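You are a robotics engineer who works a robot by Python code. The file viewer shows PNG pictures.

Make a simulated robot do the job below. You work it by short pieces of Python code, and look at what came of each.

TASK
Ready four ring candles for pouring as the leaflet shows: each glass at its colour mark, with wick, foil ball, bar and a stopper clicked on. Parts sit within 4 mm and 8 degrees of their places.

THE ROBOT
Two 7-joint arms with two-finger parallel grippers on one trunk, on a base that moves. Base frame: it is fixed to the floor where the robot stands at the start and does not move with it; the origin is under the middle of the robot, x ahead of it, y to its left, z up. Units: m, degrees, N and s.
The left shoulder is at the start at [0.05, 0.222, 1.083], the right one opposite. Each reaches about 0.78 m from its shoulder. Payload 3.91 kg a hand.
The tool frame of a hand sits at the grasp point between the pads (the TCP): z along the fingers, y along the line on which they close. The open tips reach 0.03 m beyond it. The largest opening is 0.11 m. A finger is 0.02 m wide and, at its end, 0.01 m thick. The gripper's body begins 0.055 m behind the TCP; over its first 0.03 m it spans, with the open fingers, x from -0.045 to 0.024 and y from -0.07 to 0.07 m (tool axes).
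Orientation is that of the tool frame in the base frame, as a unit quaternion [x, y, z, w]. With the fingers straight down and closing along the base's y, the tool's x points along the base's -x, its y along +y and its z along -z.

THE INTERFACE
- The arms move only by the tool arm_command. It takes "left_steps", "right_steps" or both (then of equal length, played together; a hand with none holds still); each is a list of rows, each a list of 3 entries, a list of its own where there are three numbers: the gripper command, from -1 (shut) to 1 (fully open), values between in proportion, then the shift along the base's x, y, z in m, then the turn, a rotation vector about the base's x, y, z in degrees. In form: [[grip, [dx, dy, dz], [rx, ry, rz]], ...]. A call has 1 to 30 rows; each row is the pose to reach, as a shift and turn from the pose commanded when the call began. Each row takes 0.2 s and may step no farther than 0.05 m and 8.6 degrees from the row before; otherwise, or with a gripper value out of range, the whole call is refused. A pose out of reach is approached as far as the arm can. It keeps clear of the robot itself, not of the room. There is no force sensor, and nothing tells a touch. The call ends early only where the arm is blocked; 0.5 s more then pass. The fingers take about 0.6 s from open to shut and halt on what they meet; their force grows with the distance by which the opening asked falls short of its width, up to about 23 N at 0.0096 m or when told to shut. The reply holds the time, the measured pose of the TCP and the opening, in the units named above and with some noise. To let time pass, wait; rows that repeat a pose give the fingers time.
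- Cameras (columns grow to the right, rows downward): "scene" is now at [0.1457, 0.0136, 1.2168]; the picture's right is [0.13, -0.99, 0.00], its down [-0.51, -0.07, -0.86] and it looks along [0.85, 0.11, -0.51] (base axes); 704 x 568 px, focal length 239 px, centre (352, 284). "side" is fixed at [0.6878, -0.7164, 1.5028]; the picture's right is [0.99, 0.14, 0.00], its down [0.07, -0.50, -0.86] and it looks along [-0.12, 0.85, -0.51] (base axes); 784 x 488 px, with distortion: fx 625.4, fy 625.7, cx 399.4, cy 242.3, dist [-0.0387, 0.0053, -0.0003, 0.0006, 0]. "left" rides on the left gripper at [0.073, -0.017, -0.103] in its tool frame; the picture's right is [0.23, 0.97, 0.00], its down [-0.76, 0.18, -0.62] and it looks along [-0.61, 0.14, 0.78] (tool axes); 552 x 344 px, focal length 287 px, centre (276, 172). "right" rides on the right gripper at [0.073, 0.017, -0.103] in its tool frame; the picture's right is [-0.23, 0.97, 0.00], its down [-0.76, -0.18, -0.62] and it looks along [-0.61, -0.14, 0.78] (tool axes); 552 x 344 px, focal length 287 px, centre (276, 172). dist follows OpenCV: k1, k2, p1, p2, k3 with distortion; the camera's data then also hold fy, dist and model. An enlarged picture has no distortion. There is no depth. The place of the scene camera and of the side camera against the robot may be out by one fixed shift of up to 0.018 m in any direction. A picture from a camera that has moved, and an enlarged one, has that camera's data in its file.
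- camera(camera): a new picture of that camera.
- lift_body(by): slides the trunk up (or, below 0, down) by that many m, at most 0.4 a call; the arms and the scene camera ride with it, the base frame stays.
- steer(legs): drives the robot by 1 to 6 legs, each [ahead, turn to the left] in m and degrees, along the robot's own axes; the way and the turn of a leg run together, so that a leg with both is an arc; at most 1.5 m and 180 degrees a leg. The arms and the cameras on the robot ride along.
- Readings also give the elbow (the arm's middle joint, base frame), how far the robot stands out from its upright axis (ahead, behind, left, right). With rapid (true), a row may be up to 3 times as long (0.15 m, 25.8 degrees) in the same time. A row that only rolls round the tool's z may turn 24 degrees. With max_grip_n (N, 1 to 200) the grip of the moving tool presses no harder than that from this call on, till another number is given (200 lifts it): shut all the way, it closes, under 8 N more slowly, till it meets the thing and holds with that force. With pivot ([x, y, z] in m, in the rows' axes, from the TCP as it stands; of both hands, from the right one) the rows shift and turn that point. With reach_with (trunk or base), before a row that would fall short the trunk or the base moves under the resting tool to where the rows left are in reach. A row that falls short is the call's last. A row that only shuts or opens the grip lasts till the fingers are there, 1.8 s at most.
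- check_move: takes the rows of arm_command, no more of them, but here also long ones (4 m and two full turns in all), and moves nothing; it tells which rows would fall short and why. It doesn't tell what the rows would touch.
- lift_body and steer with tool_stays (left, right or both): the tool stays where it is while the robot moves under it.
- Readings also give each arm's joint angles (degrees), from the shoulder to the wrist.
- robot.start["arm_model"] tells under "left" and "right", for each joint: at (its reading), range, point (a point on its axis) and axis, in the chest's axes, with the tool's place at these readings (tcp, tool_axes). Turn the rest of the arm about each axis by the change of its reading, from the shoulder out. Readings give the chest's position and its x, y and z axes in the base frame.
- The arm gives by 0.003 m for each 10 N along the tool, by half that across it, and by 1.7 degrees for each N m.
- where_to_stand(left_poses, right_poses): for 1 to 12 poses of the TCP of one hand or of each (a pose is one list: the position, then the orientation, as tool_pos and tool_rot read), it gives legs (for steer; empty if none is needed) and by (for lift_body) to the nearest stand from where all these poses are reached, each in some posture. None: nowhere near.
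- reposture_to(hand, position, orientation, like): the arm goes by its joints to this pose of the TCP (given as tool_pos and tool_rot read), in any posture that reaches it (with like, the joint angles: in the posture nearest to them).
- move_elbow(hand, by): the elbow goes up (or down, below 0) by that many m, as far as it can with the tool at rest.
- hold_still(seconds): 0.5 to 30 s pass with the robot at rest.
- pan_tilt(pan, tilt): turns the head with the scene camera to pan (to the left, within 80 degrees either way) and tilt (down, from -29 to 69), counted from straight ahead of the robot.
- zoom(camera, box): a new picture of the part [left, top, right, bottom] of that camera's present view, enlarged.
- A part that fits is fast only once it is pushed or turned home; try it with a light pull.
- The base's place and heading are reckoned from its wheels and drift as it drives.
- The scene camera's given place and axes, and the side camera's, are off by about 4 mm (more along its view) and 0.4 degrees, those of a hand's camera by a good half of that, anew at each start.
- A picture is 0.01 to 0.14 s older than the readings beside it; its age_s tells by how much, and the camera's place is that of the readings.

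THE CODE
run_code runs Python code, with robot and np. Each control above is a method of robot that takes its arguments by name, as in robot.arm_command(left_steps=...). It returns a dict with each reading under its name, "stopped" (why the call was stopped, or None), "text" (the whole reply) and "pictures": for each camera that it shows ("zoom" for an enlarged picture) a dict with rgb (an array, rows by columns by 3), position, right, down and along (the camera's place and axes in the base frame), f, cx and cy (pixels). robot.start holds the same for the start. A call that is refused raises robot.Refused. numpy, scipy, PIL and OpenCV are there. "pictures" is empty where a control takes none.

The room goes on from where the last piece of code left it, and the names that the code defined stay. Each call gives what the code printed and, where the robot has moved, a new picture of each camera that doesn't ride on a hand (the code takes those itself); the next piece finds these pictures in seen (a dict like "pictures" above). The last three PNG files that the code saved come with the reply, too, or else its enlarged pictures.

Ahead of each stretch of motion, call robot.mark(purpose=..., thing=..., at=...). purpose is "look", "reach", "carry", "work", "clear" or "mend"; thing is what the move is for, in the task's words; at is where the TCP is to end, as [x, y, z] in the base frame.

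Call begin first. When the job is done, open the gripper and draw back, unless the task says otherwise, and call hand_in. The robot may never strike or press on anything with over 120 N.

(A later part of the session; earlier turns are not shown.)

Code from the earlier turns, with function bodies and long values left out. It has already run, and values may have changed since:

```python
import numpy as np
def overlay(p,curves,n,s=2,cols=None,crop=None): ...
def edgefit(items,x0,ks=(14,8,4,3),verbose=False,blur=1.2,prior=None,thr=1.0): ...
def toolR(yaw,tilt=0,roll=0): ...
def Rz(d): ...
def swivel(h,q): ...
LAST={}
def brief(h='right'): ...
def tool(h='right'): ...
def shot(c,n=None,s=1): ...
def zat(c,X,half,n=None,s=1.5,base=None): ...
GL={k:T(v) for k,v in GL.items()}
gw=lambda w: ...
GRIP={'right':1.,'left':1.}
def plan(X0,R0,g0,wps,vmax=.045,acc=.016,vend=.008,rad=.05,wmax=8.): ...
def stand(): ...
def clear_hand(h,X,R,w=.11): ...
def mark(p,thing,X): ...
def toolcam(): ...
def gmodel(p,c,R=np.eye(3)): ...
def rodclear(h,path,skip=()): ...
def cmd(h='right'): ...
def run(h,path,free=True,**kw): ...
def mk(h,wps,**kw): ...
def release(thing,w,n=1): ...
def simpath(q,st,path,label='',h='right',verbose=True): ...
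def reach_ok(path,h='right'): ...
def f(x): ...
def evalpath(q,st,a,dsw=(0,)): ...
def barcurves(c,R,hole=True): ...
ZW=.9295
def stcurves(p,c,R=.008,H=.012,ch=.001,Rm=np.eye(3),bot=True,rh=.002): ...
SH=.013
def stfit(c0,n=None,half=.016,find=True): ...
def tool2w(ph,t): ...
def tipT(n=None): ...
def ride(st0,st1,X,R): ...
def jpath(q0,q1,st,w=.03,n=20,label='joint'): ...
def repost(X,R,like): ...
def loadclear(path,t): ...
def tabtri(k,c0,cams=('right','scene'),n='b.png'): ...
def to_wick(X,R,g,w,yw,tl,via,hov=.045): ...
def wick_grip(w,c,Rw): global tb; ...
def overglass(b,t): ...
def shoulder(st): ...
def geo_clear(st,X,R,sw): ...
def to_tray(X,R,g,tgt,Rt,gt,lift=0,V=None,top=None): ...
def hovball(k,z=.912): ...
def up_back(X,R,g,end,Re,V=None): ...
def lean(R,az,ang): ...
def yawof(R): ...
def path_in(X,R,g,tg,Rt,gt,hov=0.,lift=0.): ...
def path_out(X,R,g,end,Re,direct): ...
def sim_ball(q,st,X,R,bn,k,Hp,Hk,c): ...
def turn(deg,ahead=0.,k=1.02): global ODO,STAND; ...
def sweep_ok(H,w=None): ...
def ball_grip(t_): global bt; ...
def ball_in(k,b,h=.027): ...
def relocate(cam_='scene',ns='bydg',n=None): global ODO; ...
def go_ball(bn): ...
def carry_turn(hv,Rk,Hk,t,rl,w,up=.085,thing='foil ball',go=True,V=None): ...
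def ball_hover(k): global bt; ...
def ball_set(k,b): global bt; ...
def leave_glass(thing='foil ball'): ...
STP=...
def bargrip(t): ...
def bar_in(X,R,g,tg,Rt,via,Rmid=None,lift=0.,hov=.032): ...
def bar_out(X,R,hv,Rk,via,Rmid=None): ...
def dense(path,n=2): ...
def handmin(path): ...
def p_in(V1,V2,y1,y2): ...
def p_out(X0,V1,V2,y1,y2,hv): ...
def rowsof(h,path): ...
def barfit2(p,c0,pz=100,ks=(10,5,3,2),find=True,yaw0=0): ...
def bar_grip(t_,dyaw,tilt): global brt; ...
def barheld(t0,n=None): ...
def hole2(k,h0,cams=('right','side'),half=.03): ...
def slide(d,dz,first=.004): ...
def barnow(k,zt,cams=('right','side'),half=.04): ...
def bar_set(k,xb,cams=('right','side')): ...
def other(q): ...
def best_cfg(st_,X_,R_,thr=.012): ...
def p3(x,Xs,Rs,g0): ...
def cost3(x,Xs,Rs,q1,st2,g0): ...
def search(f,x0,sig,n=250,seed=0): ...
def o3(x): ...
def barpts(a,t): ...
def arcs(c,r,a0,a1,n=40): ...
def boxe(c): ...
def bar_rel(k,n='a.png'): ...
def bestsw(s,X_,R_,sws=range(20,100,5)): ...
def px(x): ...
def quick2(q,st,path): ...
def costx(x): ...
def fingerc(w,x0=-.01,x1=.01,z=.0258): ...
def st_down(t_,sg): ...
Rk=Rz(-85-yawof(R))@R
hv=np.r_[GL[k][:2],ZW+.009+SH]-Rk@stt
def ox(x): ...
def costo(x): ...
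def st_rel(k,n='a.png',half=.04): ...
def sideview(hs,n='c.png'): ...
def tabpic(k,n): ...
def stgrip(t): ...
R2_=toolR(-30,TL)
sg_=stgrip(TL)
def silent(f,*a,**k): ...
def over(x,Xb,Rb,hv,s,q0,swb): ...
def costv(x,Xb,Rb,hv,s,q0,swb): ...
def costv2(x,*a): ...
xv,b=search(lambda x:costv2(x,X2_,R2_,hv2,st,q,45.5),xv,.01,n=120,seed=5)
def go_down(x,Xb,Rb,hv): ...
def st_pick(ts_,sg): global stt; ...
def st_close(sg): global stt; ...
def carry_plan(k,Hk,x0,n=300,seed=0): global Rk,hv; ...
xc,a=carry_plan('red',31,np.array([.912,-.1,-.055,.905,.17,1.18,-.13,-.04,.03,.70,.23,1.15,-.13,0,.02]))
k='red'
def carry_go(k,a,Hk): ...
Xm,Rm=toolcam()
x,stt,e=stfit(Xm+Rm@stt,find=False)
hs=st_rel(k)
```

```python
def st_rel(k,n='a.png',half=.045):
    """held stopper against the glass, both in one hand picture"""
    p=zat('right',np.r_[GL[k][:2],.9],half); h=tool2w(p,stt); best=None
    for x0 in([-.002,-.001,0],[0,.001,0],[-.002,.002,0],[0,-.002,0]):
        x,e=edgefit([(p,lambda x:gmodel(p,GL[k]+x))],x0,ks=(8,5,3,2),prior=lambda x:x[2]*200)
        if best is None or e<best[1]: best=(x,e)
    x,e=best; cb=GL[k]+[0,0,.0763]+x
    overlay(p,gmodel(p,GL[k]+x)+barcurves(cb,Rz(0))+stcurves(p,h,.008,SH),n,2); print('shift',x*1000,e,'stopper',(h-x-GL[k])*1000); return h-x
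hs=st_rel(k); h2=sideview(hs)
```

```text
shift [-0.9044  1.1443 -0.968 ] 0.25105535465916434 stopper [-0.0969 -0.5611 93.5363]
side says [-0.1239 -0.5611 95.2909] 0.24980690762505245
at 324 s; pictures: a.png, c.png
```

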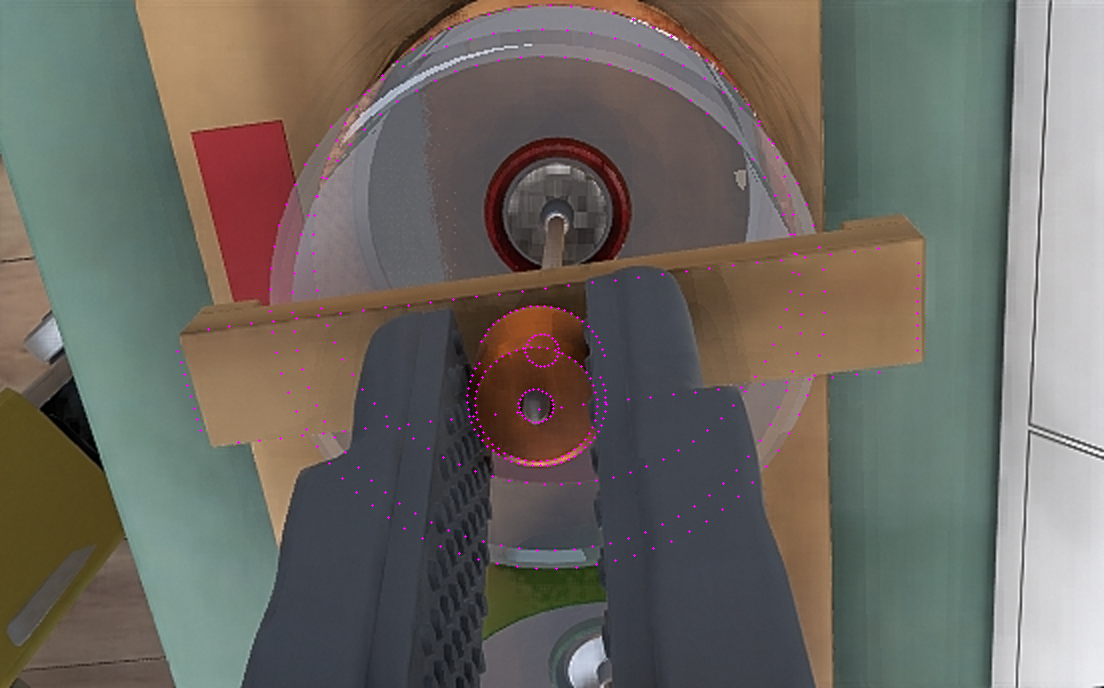

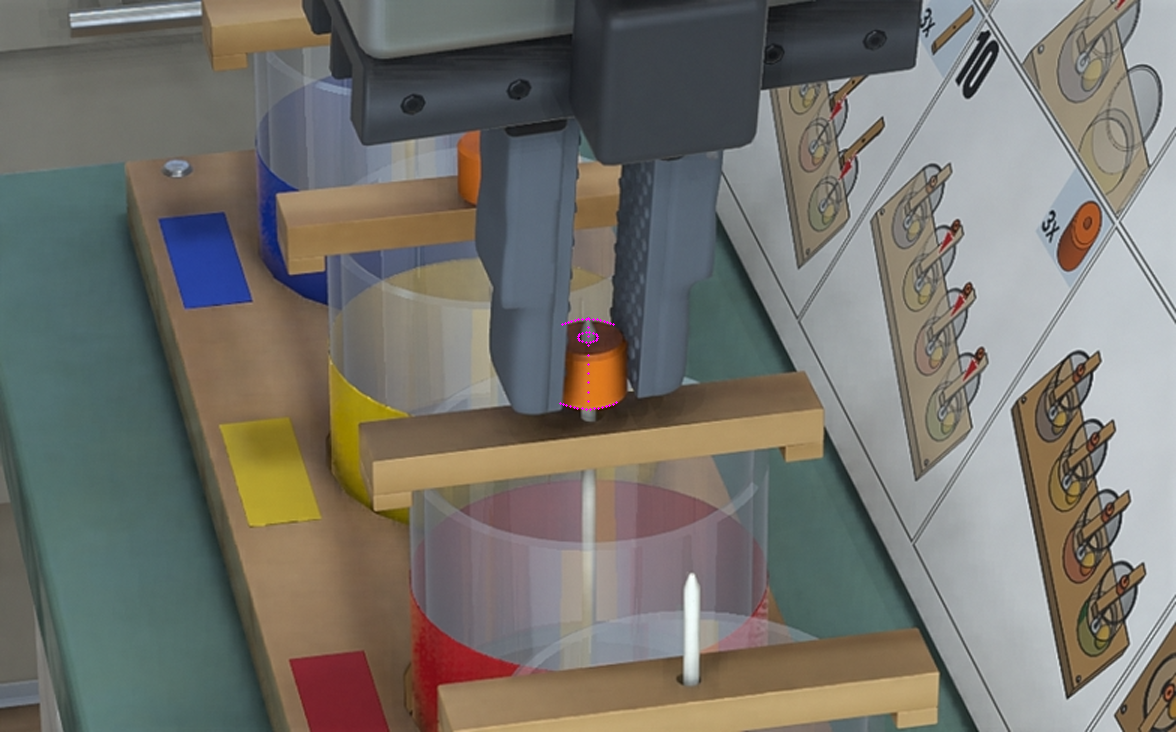

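```python
def st_press(d0=(0,0),tot=.011):
    X,R=cmd(); g=GRIP['right']; z0=tool()[0][2]; mark('work','stopper',X-[0,0,tot-.0043])
    run('right',[(X+[d0[0],d0[1],-d*tot/.011],R,g) for d in(.003,.006,.0088,.011)],free=False); brief()
    Xm,Rm=toolcam(); x,t,e=stfit(Xm+Rm@stt,find=False); print('in tool',t*1000,e)
st_press(); hs=st_rel(k,'b.png'); tipT('a.png'); sA=zat('side',GL[k]+[0,0,.08],.02,'c.png')
```

```text
t 324.8 stop None right X [0.5869 0.0312 0.9351] grip 0.0143 q [90.4, 45.9, -120.0, 133.0, -116.1, 59.5, 28.9] sw 76 elb [ 0.7127 -0.2357  1.2367] chest z 1.2429
in tool [-0.3782  0.0214 16.9216] 0.36315129549330055
shift [-1.3115  0.1043 -0.0409] 0.25122018773511345 stopper [ 0.1476  0.52   86.9212]
at 325 s; pictures: scene, side, b.png, a.png, c.png
```

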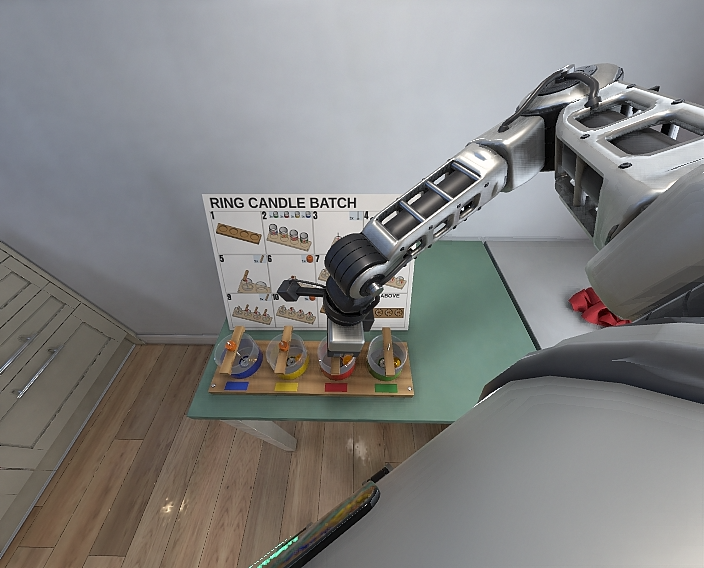

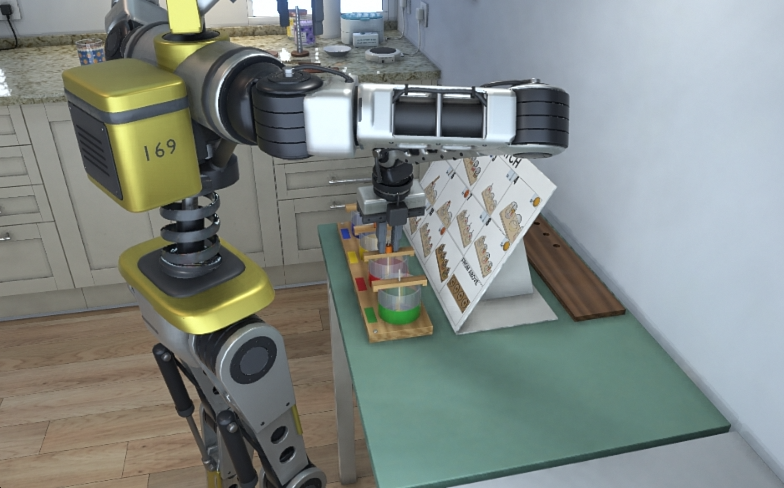

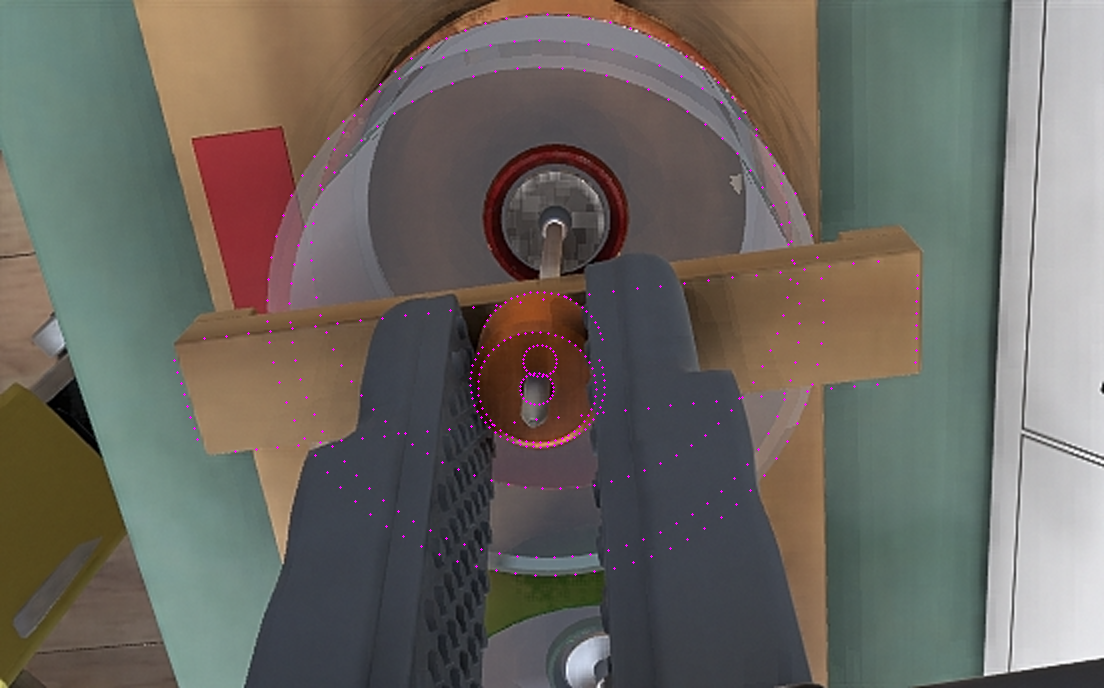

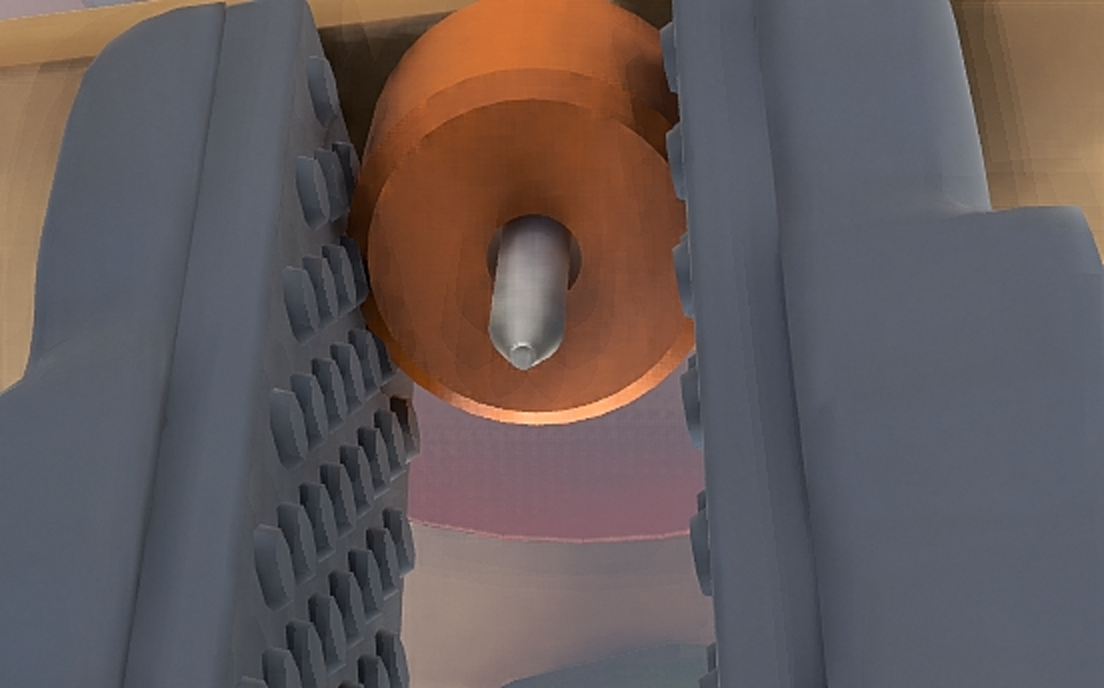

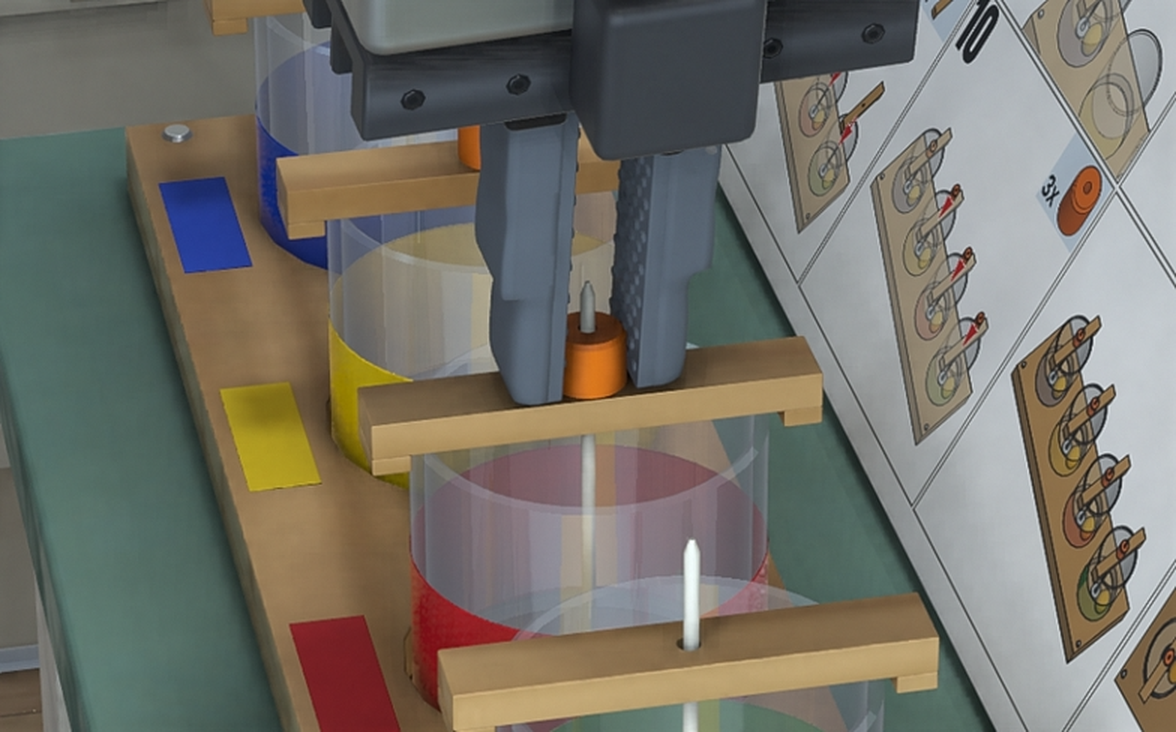

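```python
X,R=cmd(); g=GRIP['right']
run('right',[(X+[0,-.0003,.0045],R,g),(X+[0,-.0005,.0075],R,g)],free=False); brief()
hs=st_rel(k,'b.png'); tipT('a.png'); sB=zat('side',GL[k]+[0,0,.08],.02,'c.png')
```

```text
t 325.5 stop None right X [0.585  0.0296 0.9411] grip 0.0145 q [91.0, 46.4, -119.6, 133.7, -115.2, 60.2, 28.8] sw 76 elb [ 0.7115 -0.2378  1.238 ] chest z 1.2426
shift [-1.5     1.0193 -0.1461] 0.2626821156812648 stopper [ 0.1994 -1.1038 91.3693]
at 326 s; pictures: scene, side, b.png, a.png, c.png
```

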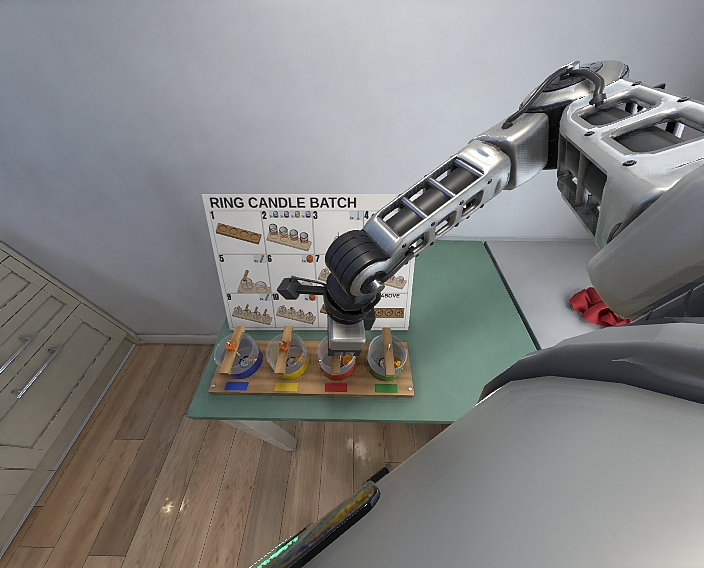

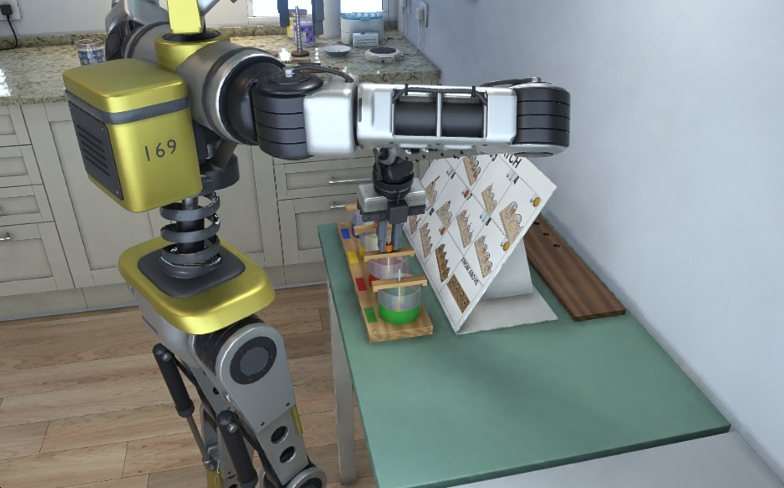

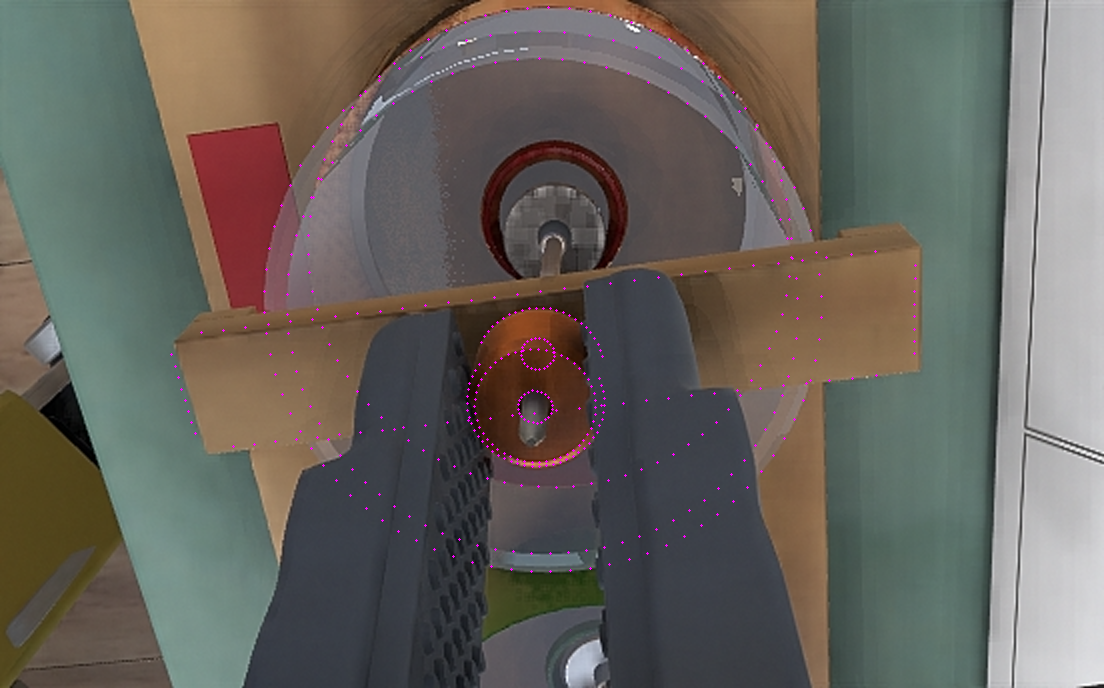

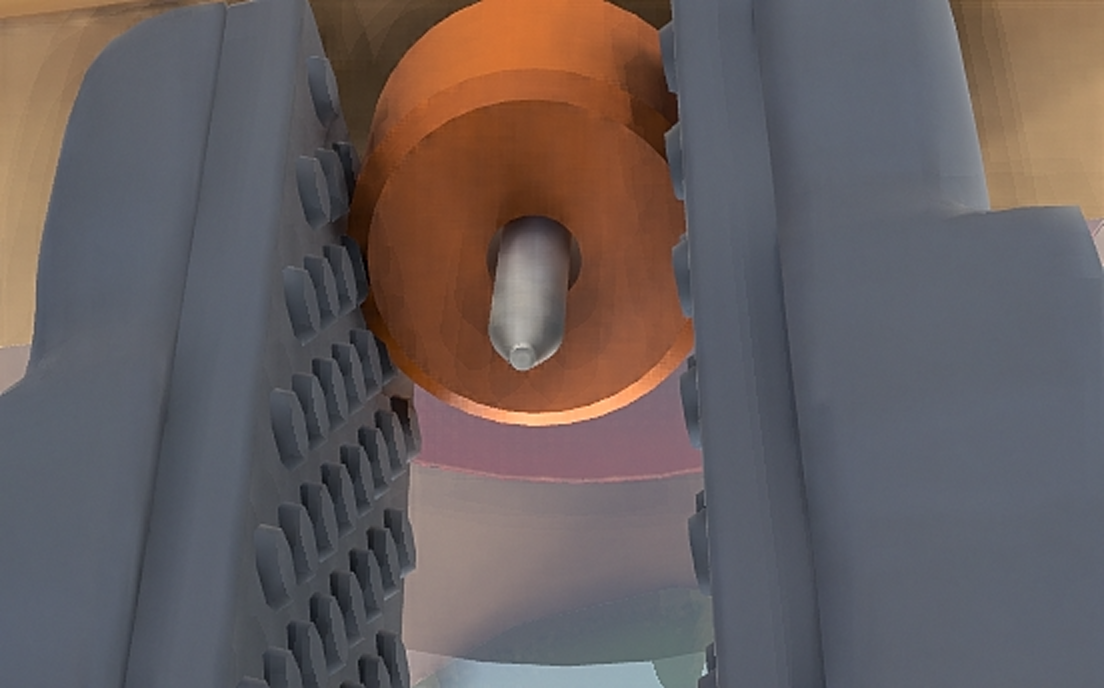

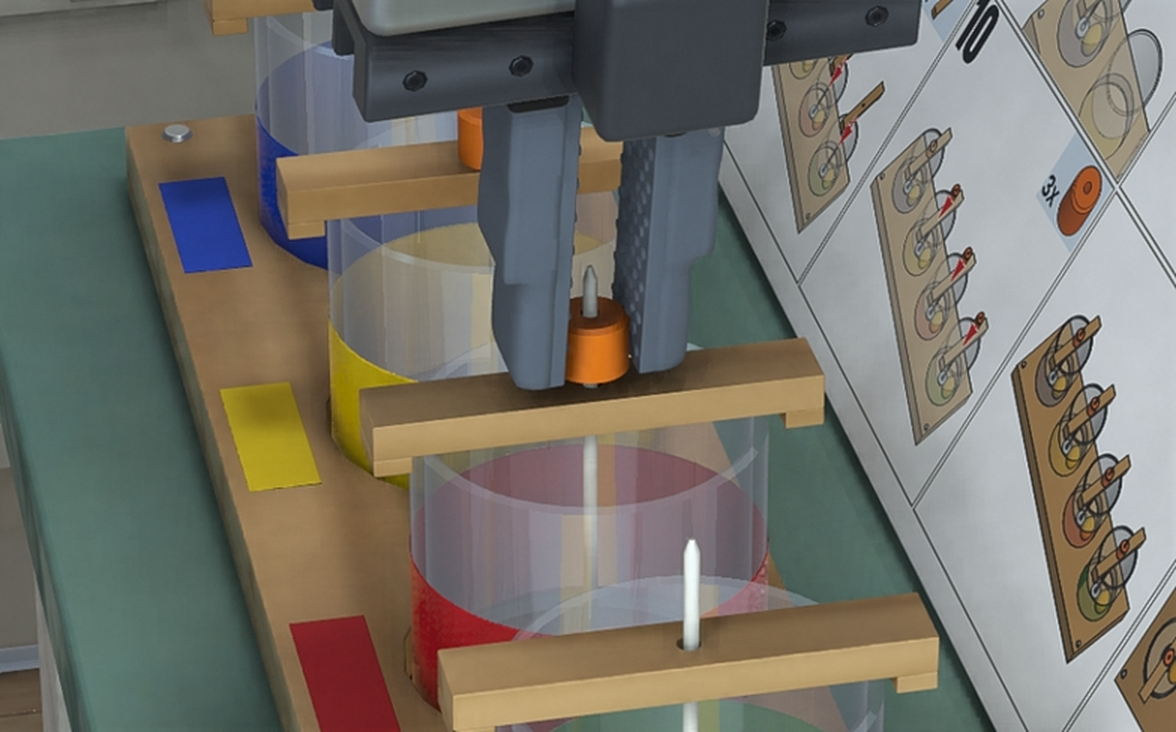

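```python
X,R=cmd()
run('right',[(X+[0,.001,-.0015],R,g),(X+[0,.0011,-.0033],R,g),(X+[0,.0011,-.0046],R,g)],free=False); brief()
hs=st_rel(k,'b.png'); zat('right',GL[k]+[0,0,.006],.02,'a.png',2); zat('side',GL[k]+[0,0,.08],.02,'c.png')
```

```text
t 326.4 stop None right X [0.5866 0.0324 0.9352] grip 0.0145 q [90.3, 45.9, -119.7, 132.9, -115.8, 59.9, 28.8] sw 76 elb [ 0.7137 -0.2378  1.2333] chest z 1.2428
shift [-0.4313 -0.4644  0.849 ] 0.25296441738420833 stopper [ 1.0084  0.8093 87.1534]
at 326 s; pictures: scene, side, b.png, a.png, c.png
```

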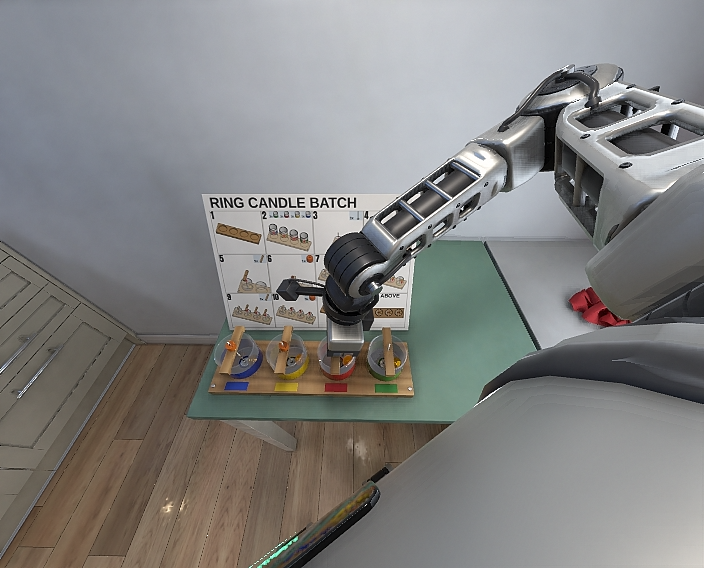

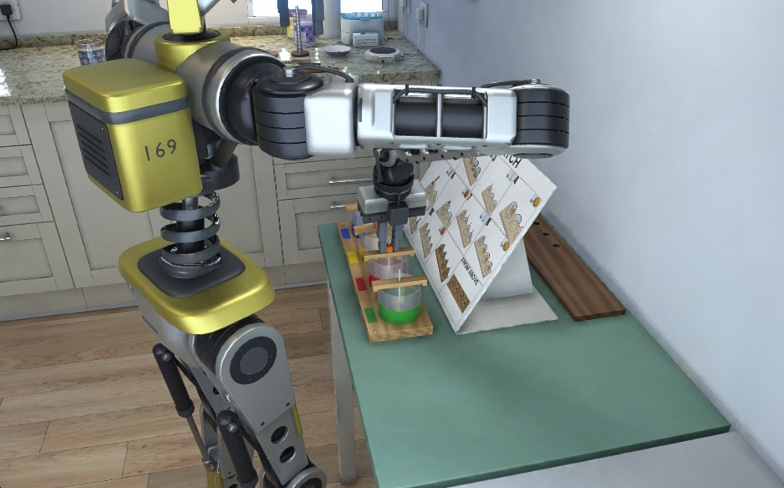

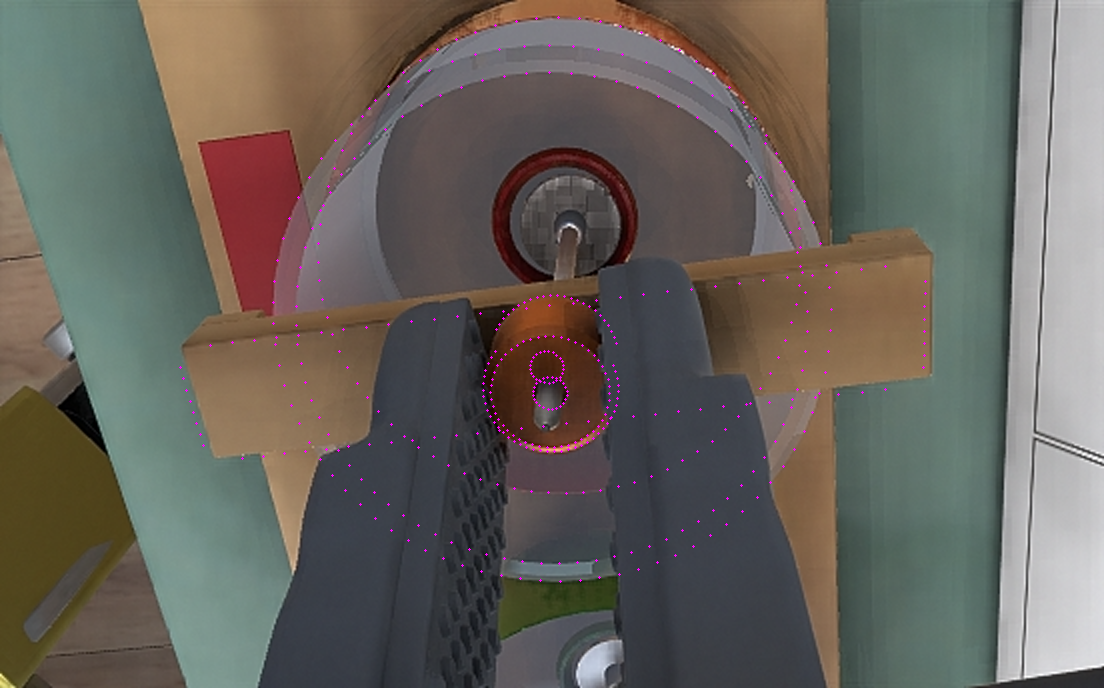

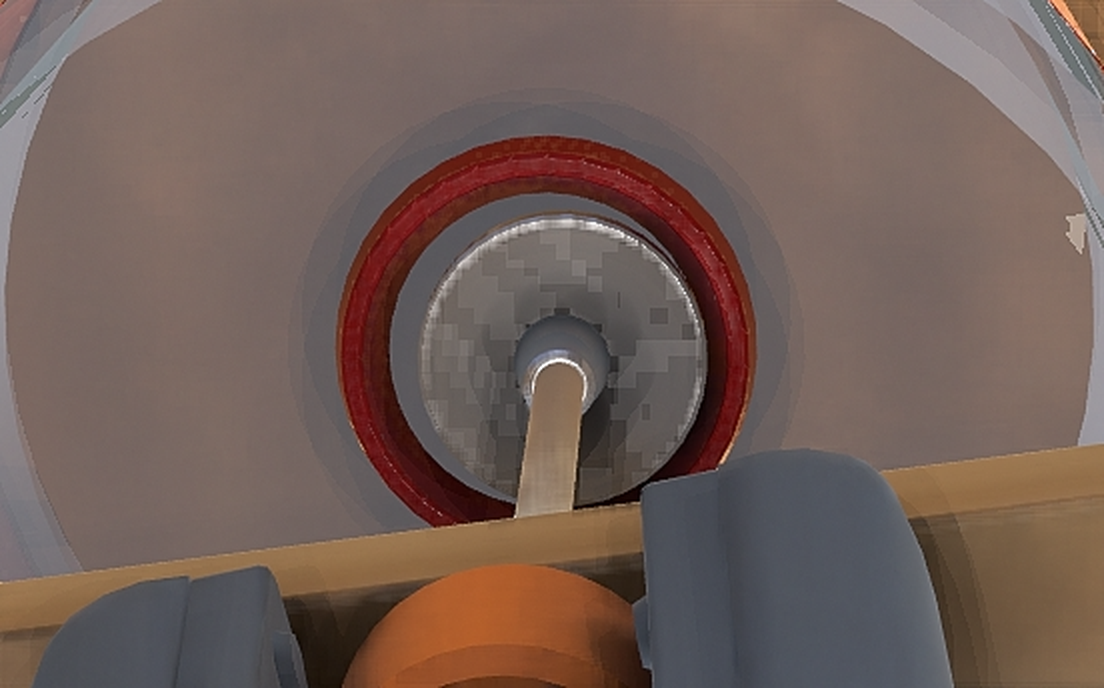

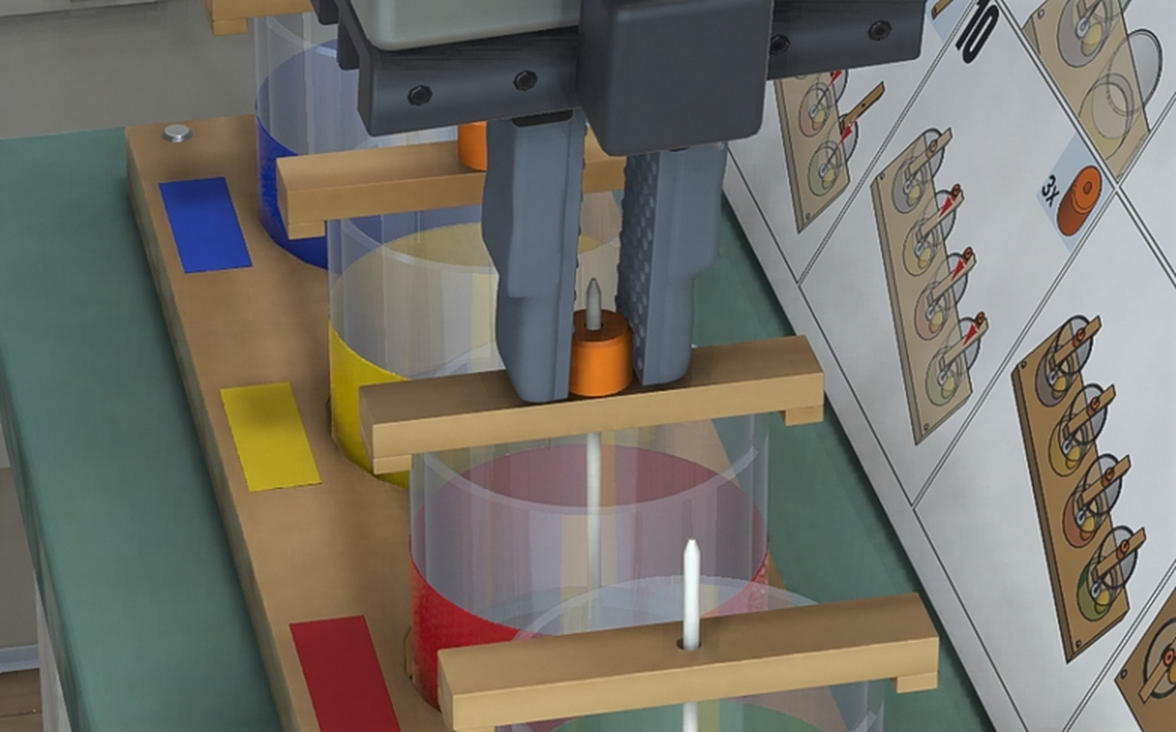

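```python
release('stopper',.032,2); brief(); zat('right',GL[k]+[0,0,.05],.035,'a.png',2)
X3_=STP['st3']-R2_@sg_; hv3=X3_+[0,0,.03]
st=stand(); q=np.array(LAST['right_joint angles']); X,R=cmd(); g=GRIP['right']
a_l=plan(X,R,g,[(X+[0,0,.04],R,None,.02),(X+[.012,.025,.11],toolR(-85,-3),None)],vend=.012)
q1,_,_=simpath(q,st,a_l,'lift'); print(rodclear('right',a_l))
H3=74; st2=(st[0],st[1],H3,st[3])
xv3,b=search(lambda x:costv2(x,X3_,R2_,hv3,st2,q1,44),xv,.008,n=100,seed=5); print(np.round(xv3,3),b)
for H in(70,72,74,76,78):
    s=(st[0],st[1],H,st[3]); print(H,[round(geo_clear(s,X3_,R2_,w)[0],3) for w in(45,50,55,60)])
```

```text
t 327.6 stop None right X [0.5863 0.0311 0.9336] grip 0.0321 q [90.2, 45.8, -119.8, 132.9, -116.0, 59.9, 28.9] sw 76 elb [ 0.7137 -0.2378  1.2333] chest z 1.2427
lift       n5 arm 0.134(r0) 0.236 hand 0.087 0.350 lim 8(J4 r1) sing 43 err 0.000 sw 76..77 end 76 [ 106.   40. -108.  130.  -87.   73.   24.]
{'blue': np.float64(0.17), 'yellow': np.float64(0.084), 'red': np.float64(0.014), 'green': np.float64(0.076)}
[ 0.901  0.058  1.182 -0.12  -0.027  0.02   0.913 -0.1   -0.056] (np.float64(0.5172134087646656), (9, np.float64(0.034827292430519005), array([0.0304, 0.0263]), np.float64(0.07718530125587002), np.float64(0.04509892699989299), np.float64(2.0462442577977527), np.float64(2.033432694823544e-09), np.float64(10.319809821404377), array([ 142.,   69., -138.,   70.,  -74.,   94.,  -63.]), np.float64(49.29810323019159)))
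70 [np.float64(0.016), np.float64(0.014), np.float64(0.011), np.float64(0.007)]
72 [np.float64(0.018), np.float64(0.016), np.float64(0.013), np.float64(0.009)]
74 [np.float64(0.019), np.float64(0.017), np.float64(0.014), np.float64(0.01)]
76 [np.float64(0.021), np.float64(0.018), np.float64(0.015), np.float64(0.011)]
78 [np.float64(0.021), np.float64(0.019), np.float64(0.016), np.float64(0.012)]
at 328 s; pictures: scene, side, a.png
```

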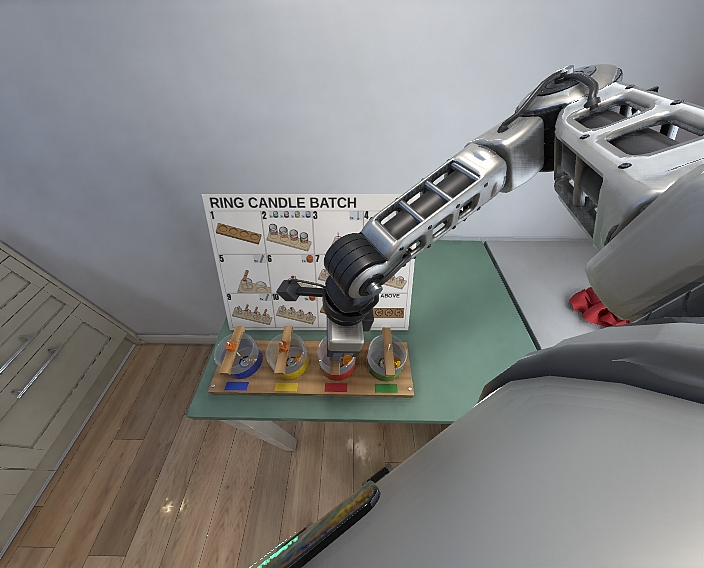

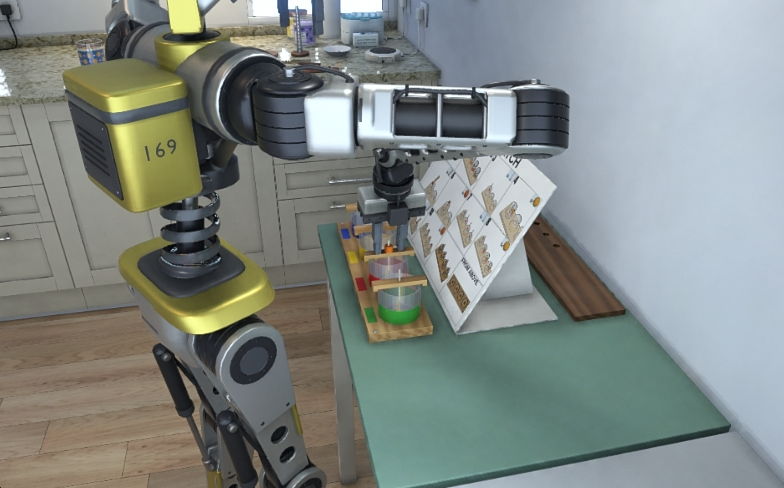

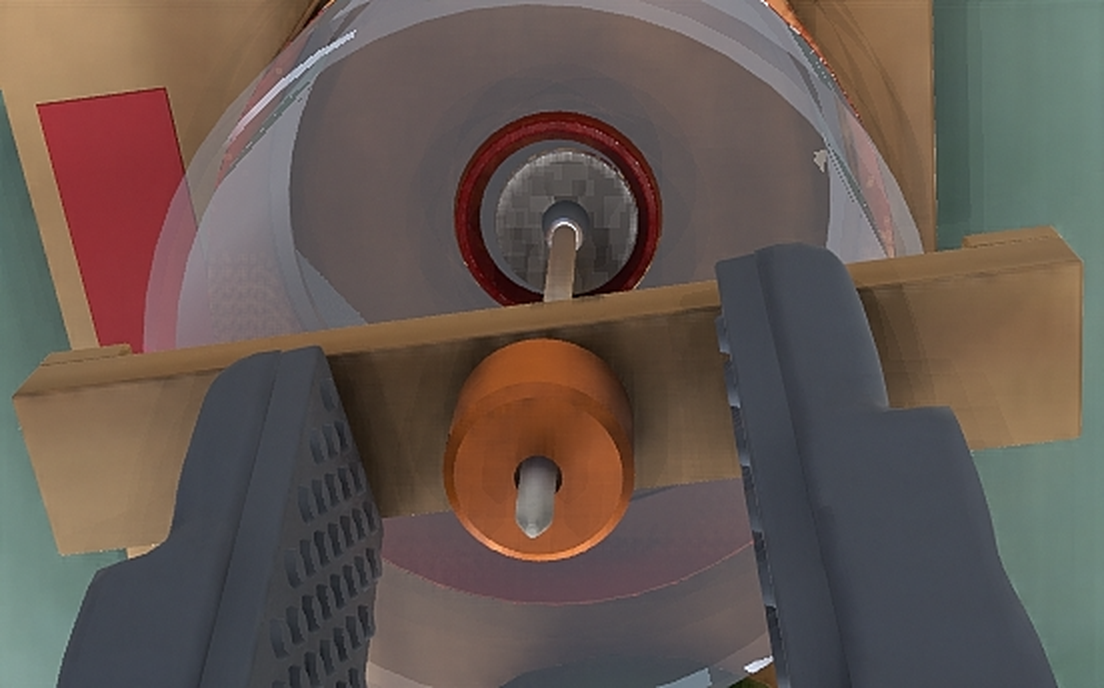

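```python
mark('clear','stopper',a_l[-1][0]); H3=76
if reach_ok(a_l) and run('right',a_l):
    brief(); zat('side',GL['red']+[0,0,.07],.04,'c.png')
    if sweep_ok(H3):
        mark('reach','stopper',X3_); turn(H3-stand()[2]); relocate(ns='byd',n='b.png'); print(stand()); brief()
        st=stand(); q=np.array(LAST['right_joint angles'])
        xv3,b=search(lambda x:costv2(x,X3_,R2_,hv3,st,q,43.5),xv3,.008,n=120,seed=6); print(np.round(xv3,3),b)
        Xt,Rt,qt,dn=over(xv3,X3_,R2_,hv3,st,q,43.5); o=jpath(q,qt,st,.032); print(Xt,yawof(Rt),Rt[:,2]); print(np.round(evalpath(qt,st,dn,(-4,0,4)),3))
```

```text
t 329.1 stop None right X [0.5978 0.0569 1.046 ] grip 0.032 q [106.0, 40.3, -108.5, 129.7, -86.8, 73.3, 22.9] sw 76 elb [ 0.7119 -0.2118  1.3023] chest z 1.2424
sweep [0.129 0.352 0.15  0.196 0.087]
turned 43.5 None stand [ 0.2663 -0.0109 75.3267  1.2425]
{'b': 0.24, 'y': 0.47, 'd': 1850.53}
{'b': 0.13, 'y': 0.49, 'd': 178274.41}
odo [ 7.2421 -8.7264 -0.4817 32.8281] rms 0.29942673602098957 stand [ 0.2655 -0.0132 75.1501  1.2425]
(np.float64(0.2654717087014664), np.float64(-0.013231922493456297), np.float64(75.15006081359134), np.float64(1.242518336943015))
t 331.6 stop None right X [0.4561 0.2688 1.045 ] grip 0.032 q [105.9, 40.4, -108.5, 129.7, -86.8, 73.3, 22.9] sw 76 elb [0.7242 0.156  1.303 ] chest z 1.243
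[ 0.885  0.067  1.18  -0.101 -0.016  0.032  0.915 -0.104 -0.048] (np.float64(0.5227429623266034), (9, np.float64(0.03482507431067365), array([0.031 , 0.0273]), np.float64(0.10544328718195776), np.float64(0.04558093012939424), np.float64(0.8994521201199177), np.float64(2.7554737226603827e-09), np.float64(8.983765958202525), array([ 144.,   70., -138.,   76.,  -79.,   95.,  -65.]), np.float64(49.223528995861265)))
joint arm 0.105 hand 0.045 zmin 1.045 tilt 11 mid [0.6844 0.3473 1.1206] {'blue': np.float64(0.137), 'yellow': np.float64(0.195), 'red': np.float64(0.262), 'green': np.float64(0.327)}
[0.8846 0.2621 1.1805] -40.35316343819264 [ 0.0687  0.0353 -0.997 ]
[[  0.035   9.474   0.005   0.     48.881 102.156  73.9  ]
 [  0.035   8.984   1.008   0.     49.294 101.714  74.078]
 [  0.035   8.012   6.564   0.     51.731  98.817  75.09 ]]
at 332 s; pictures: scene, side, c.png, b.png
```

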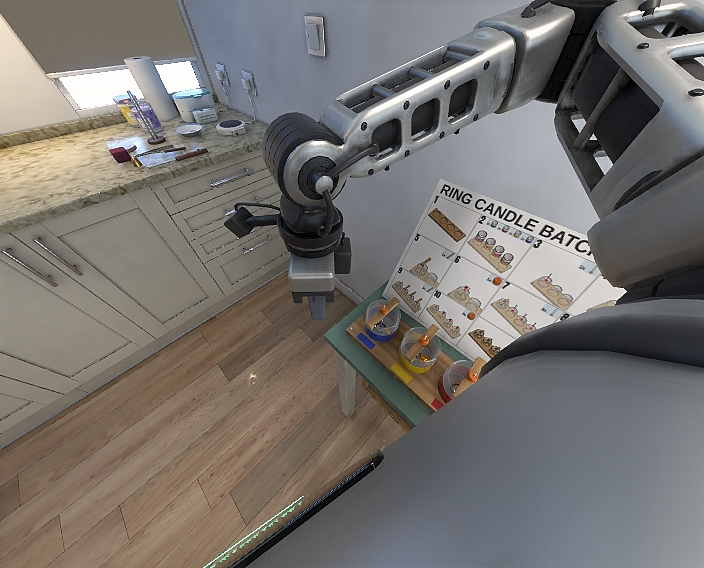

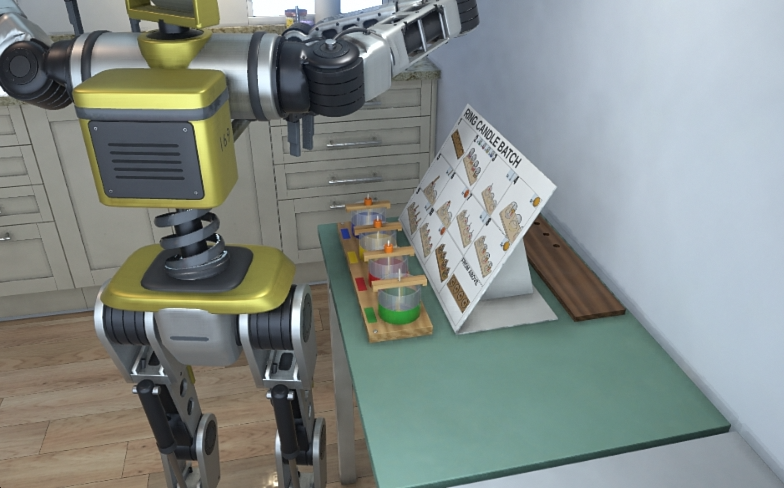

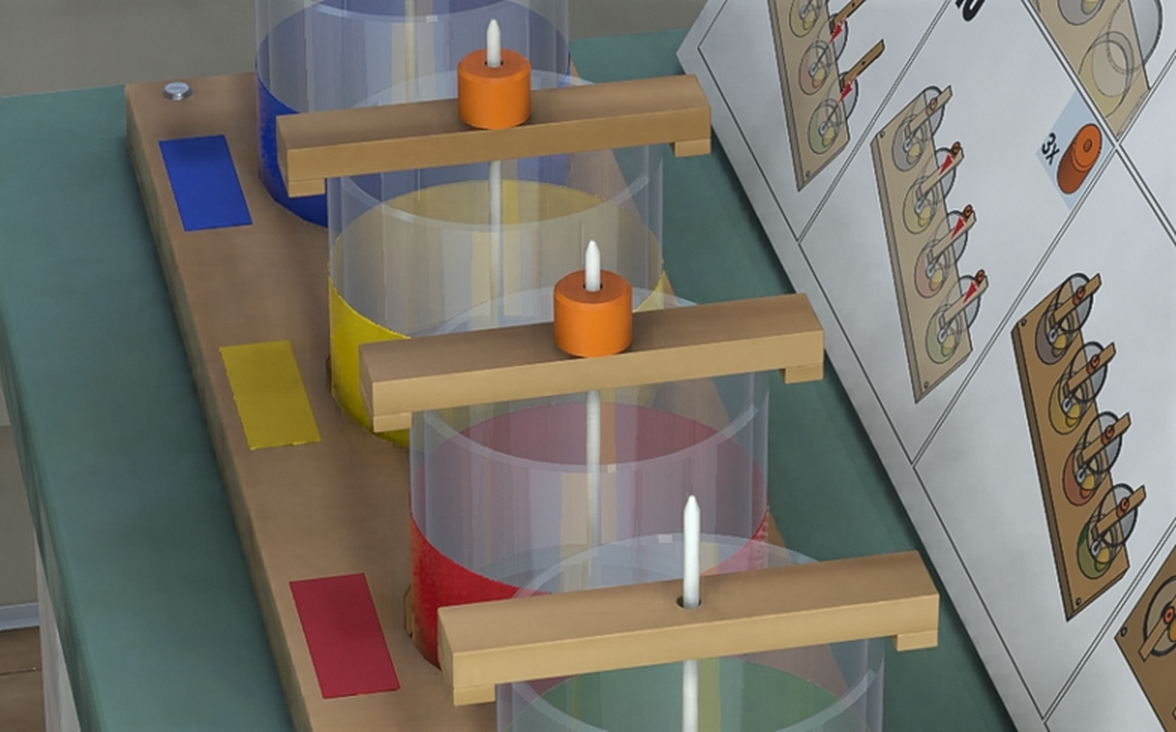

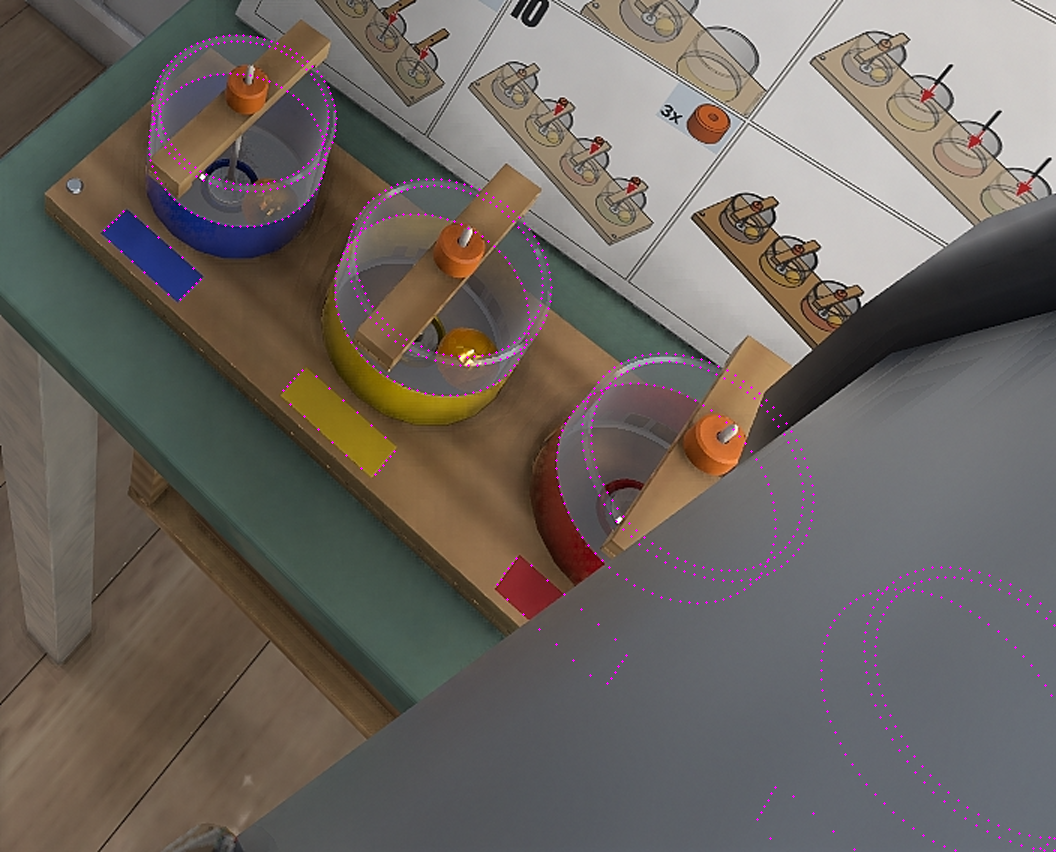

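```python
p=shot('scene'); d=p['along']+(315-p['cx'])/p['f']*p['right']+(35-p['cy'])/p['f']*p['down']; sw_=p['position']+d*(1.02-p['position'][0])/d[0]; print('switch',sw_)
if sw_[1]>.5:
    repost(Xt,Rt,qt)
    if go_down(xv3,X3_,R2_,hv3):
        xs_,ts_,e_=stfit(STP['st3'],'a.png'); print(xs_,ts_,e_)
        X,R=cmd(); Xb=X+R@(ts_-sg_); print(np.round(evalpath(np.array(LAST['right_joint angles']),stand(),plan(X,R,GRIP['right'],[(Xb,R,None)]),(-6,-3,0,2)),3))
```

```text
switch [1.02   0.9202 1.2453]
t 334.6 stop None right X [0.8838 0.2624 1.1863] grip 0.032 q [142.2, 69.7, -135.3, 75.3, -79.2, 95.9, -65.2] sw 84 elb [ 0.7799 -0.0145  1.3252] chest z 1.2433
[[  0.035   9.632   0.004   0.     48.744 101.981  73.802]
 [  0.035   8.67    2.607   0.     49.847 100.779  74.271]
 [  0.035   7.751   8.319   0.     52.376  97.637  75.297]] [0.0303 0.0268]
t 337.6 stop None right X [0.9117 0.1965 0.892 ] grip 0.032 q [91.2, 76.9, -128.7, 64.0, -59.3, 58.2, -99.8] sw 57 elb [ 0.7913 -0.0136  1.2305] chest z 1.2407
(np.float64(0.02976363299164718), np.float64(0.036185012292522176), array([ 0.7899, -0.0154,  1.2294]))
[0.9098 0.1944 0.845 ] [-0.0075 -0.0005  0.0447] 0.2422031986296561
[[ 0.02  17.179  5.277  0.    44.737 92.092 71.32 ]
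 [ 0.018 16.028 11.291  0.    47.763 88.92  72.419]
 [ 0.016 14.96  18.259  0.    50.995 84.916 73.474]
 [ 0.015 14.313 23.509  0.    53.275 81.688 74.13 ]]
at 338 s; pictures: scene, side, a.png
```

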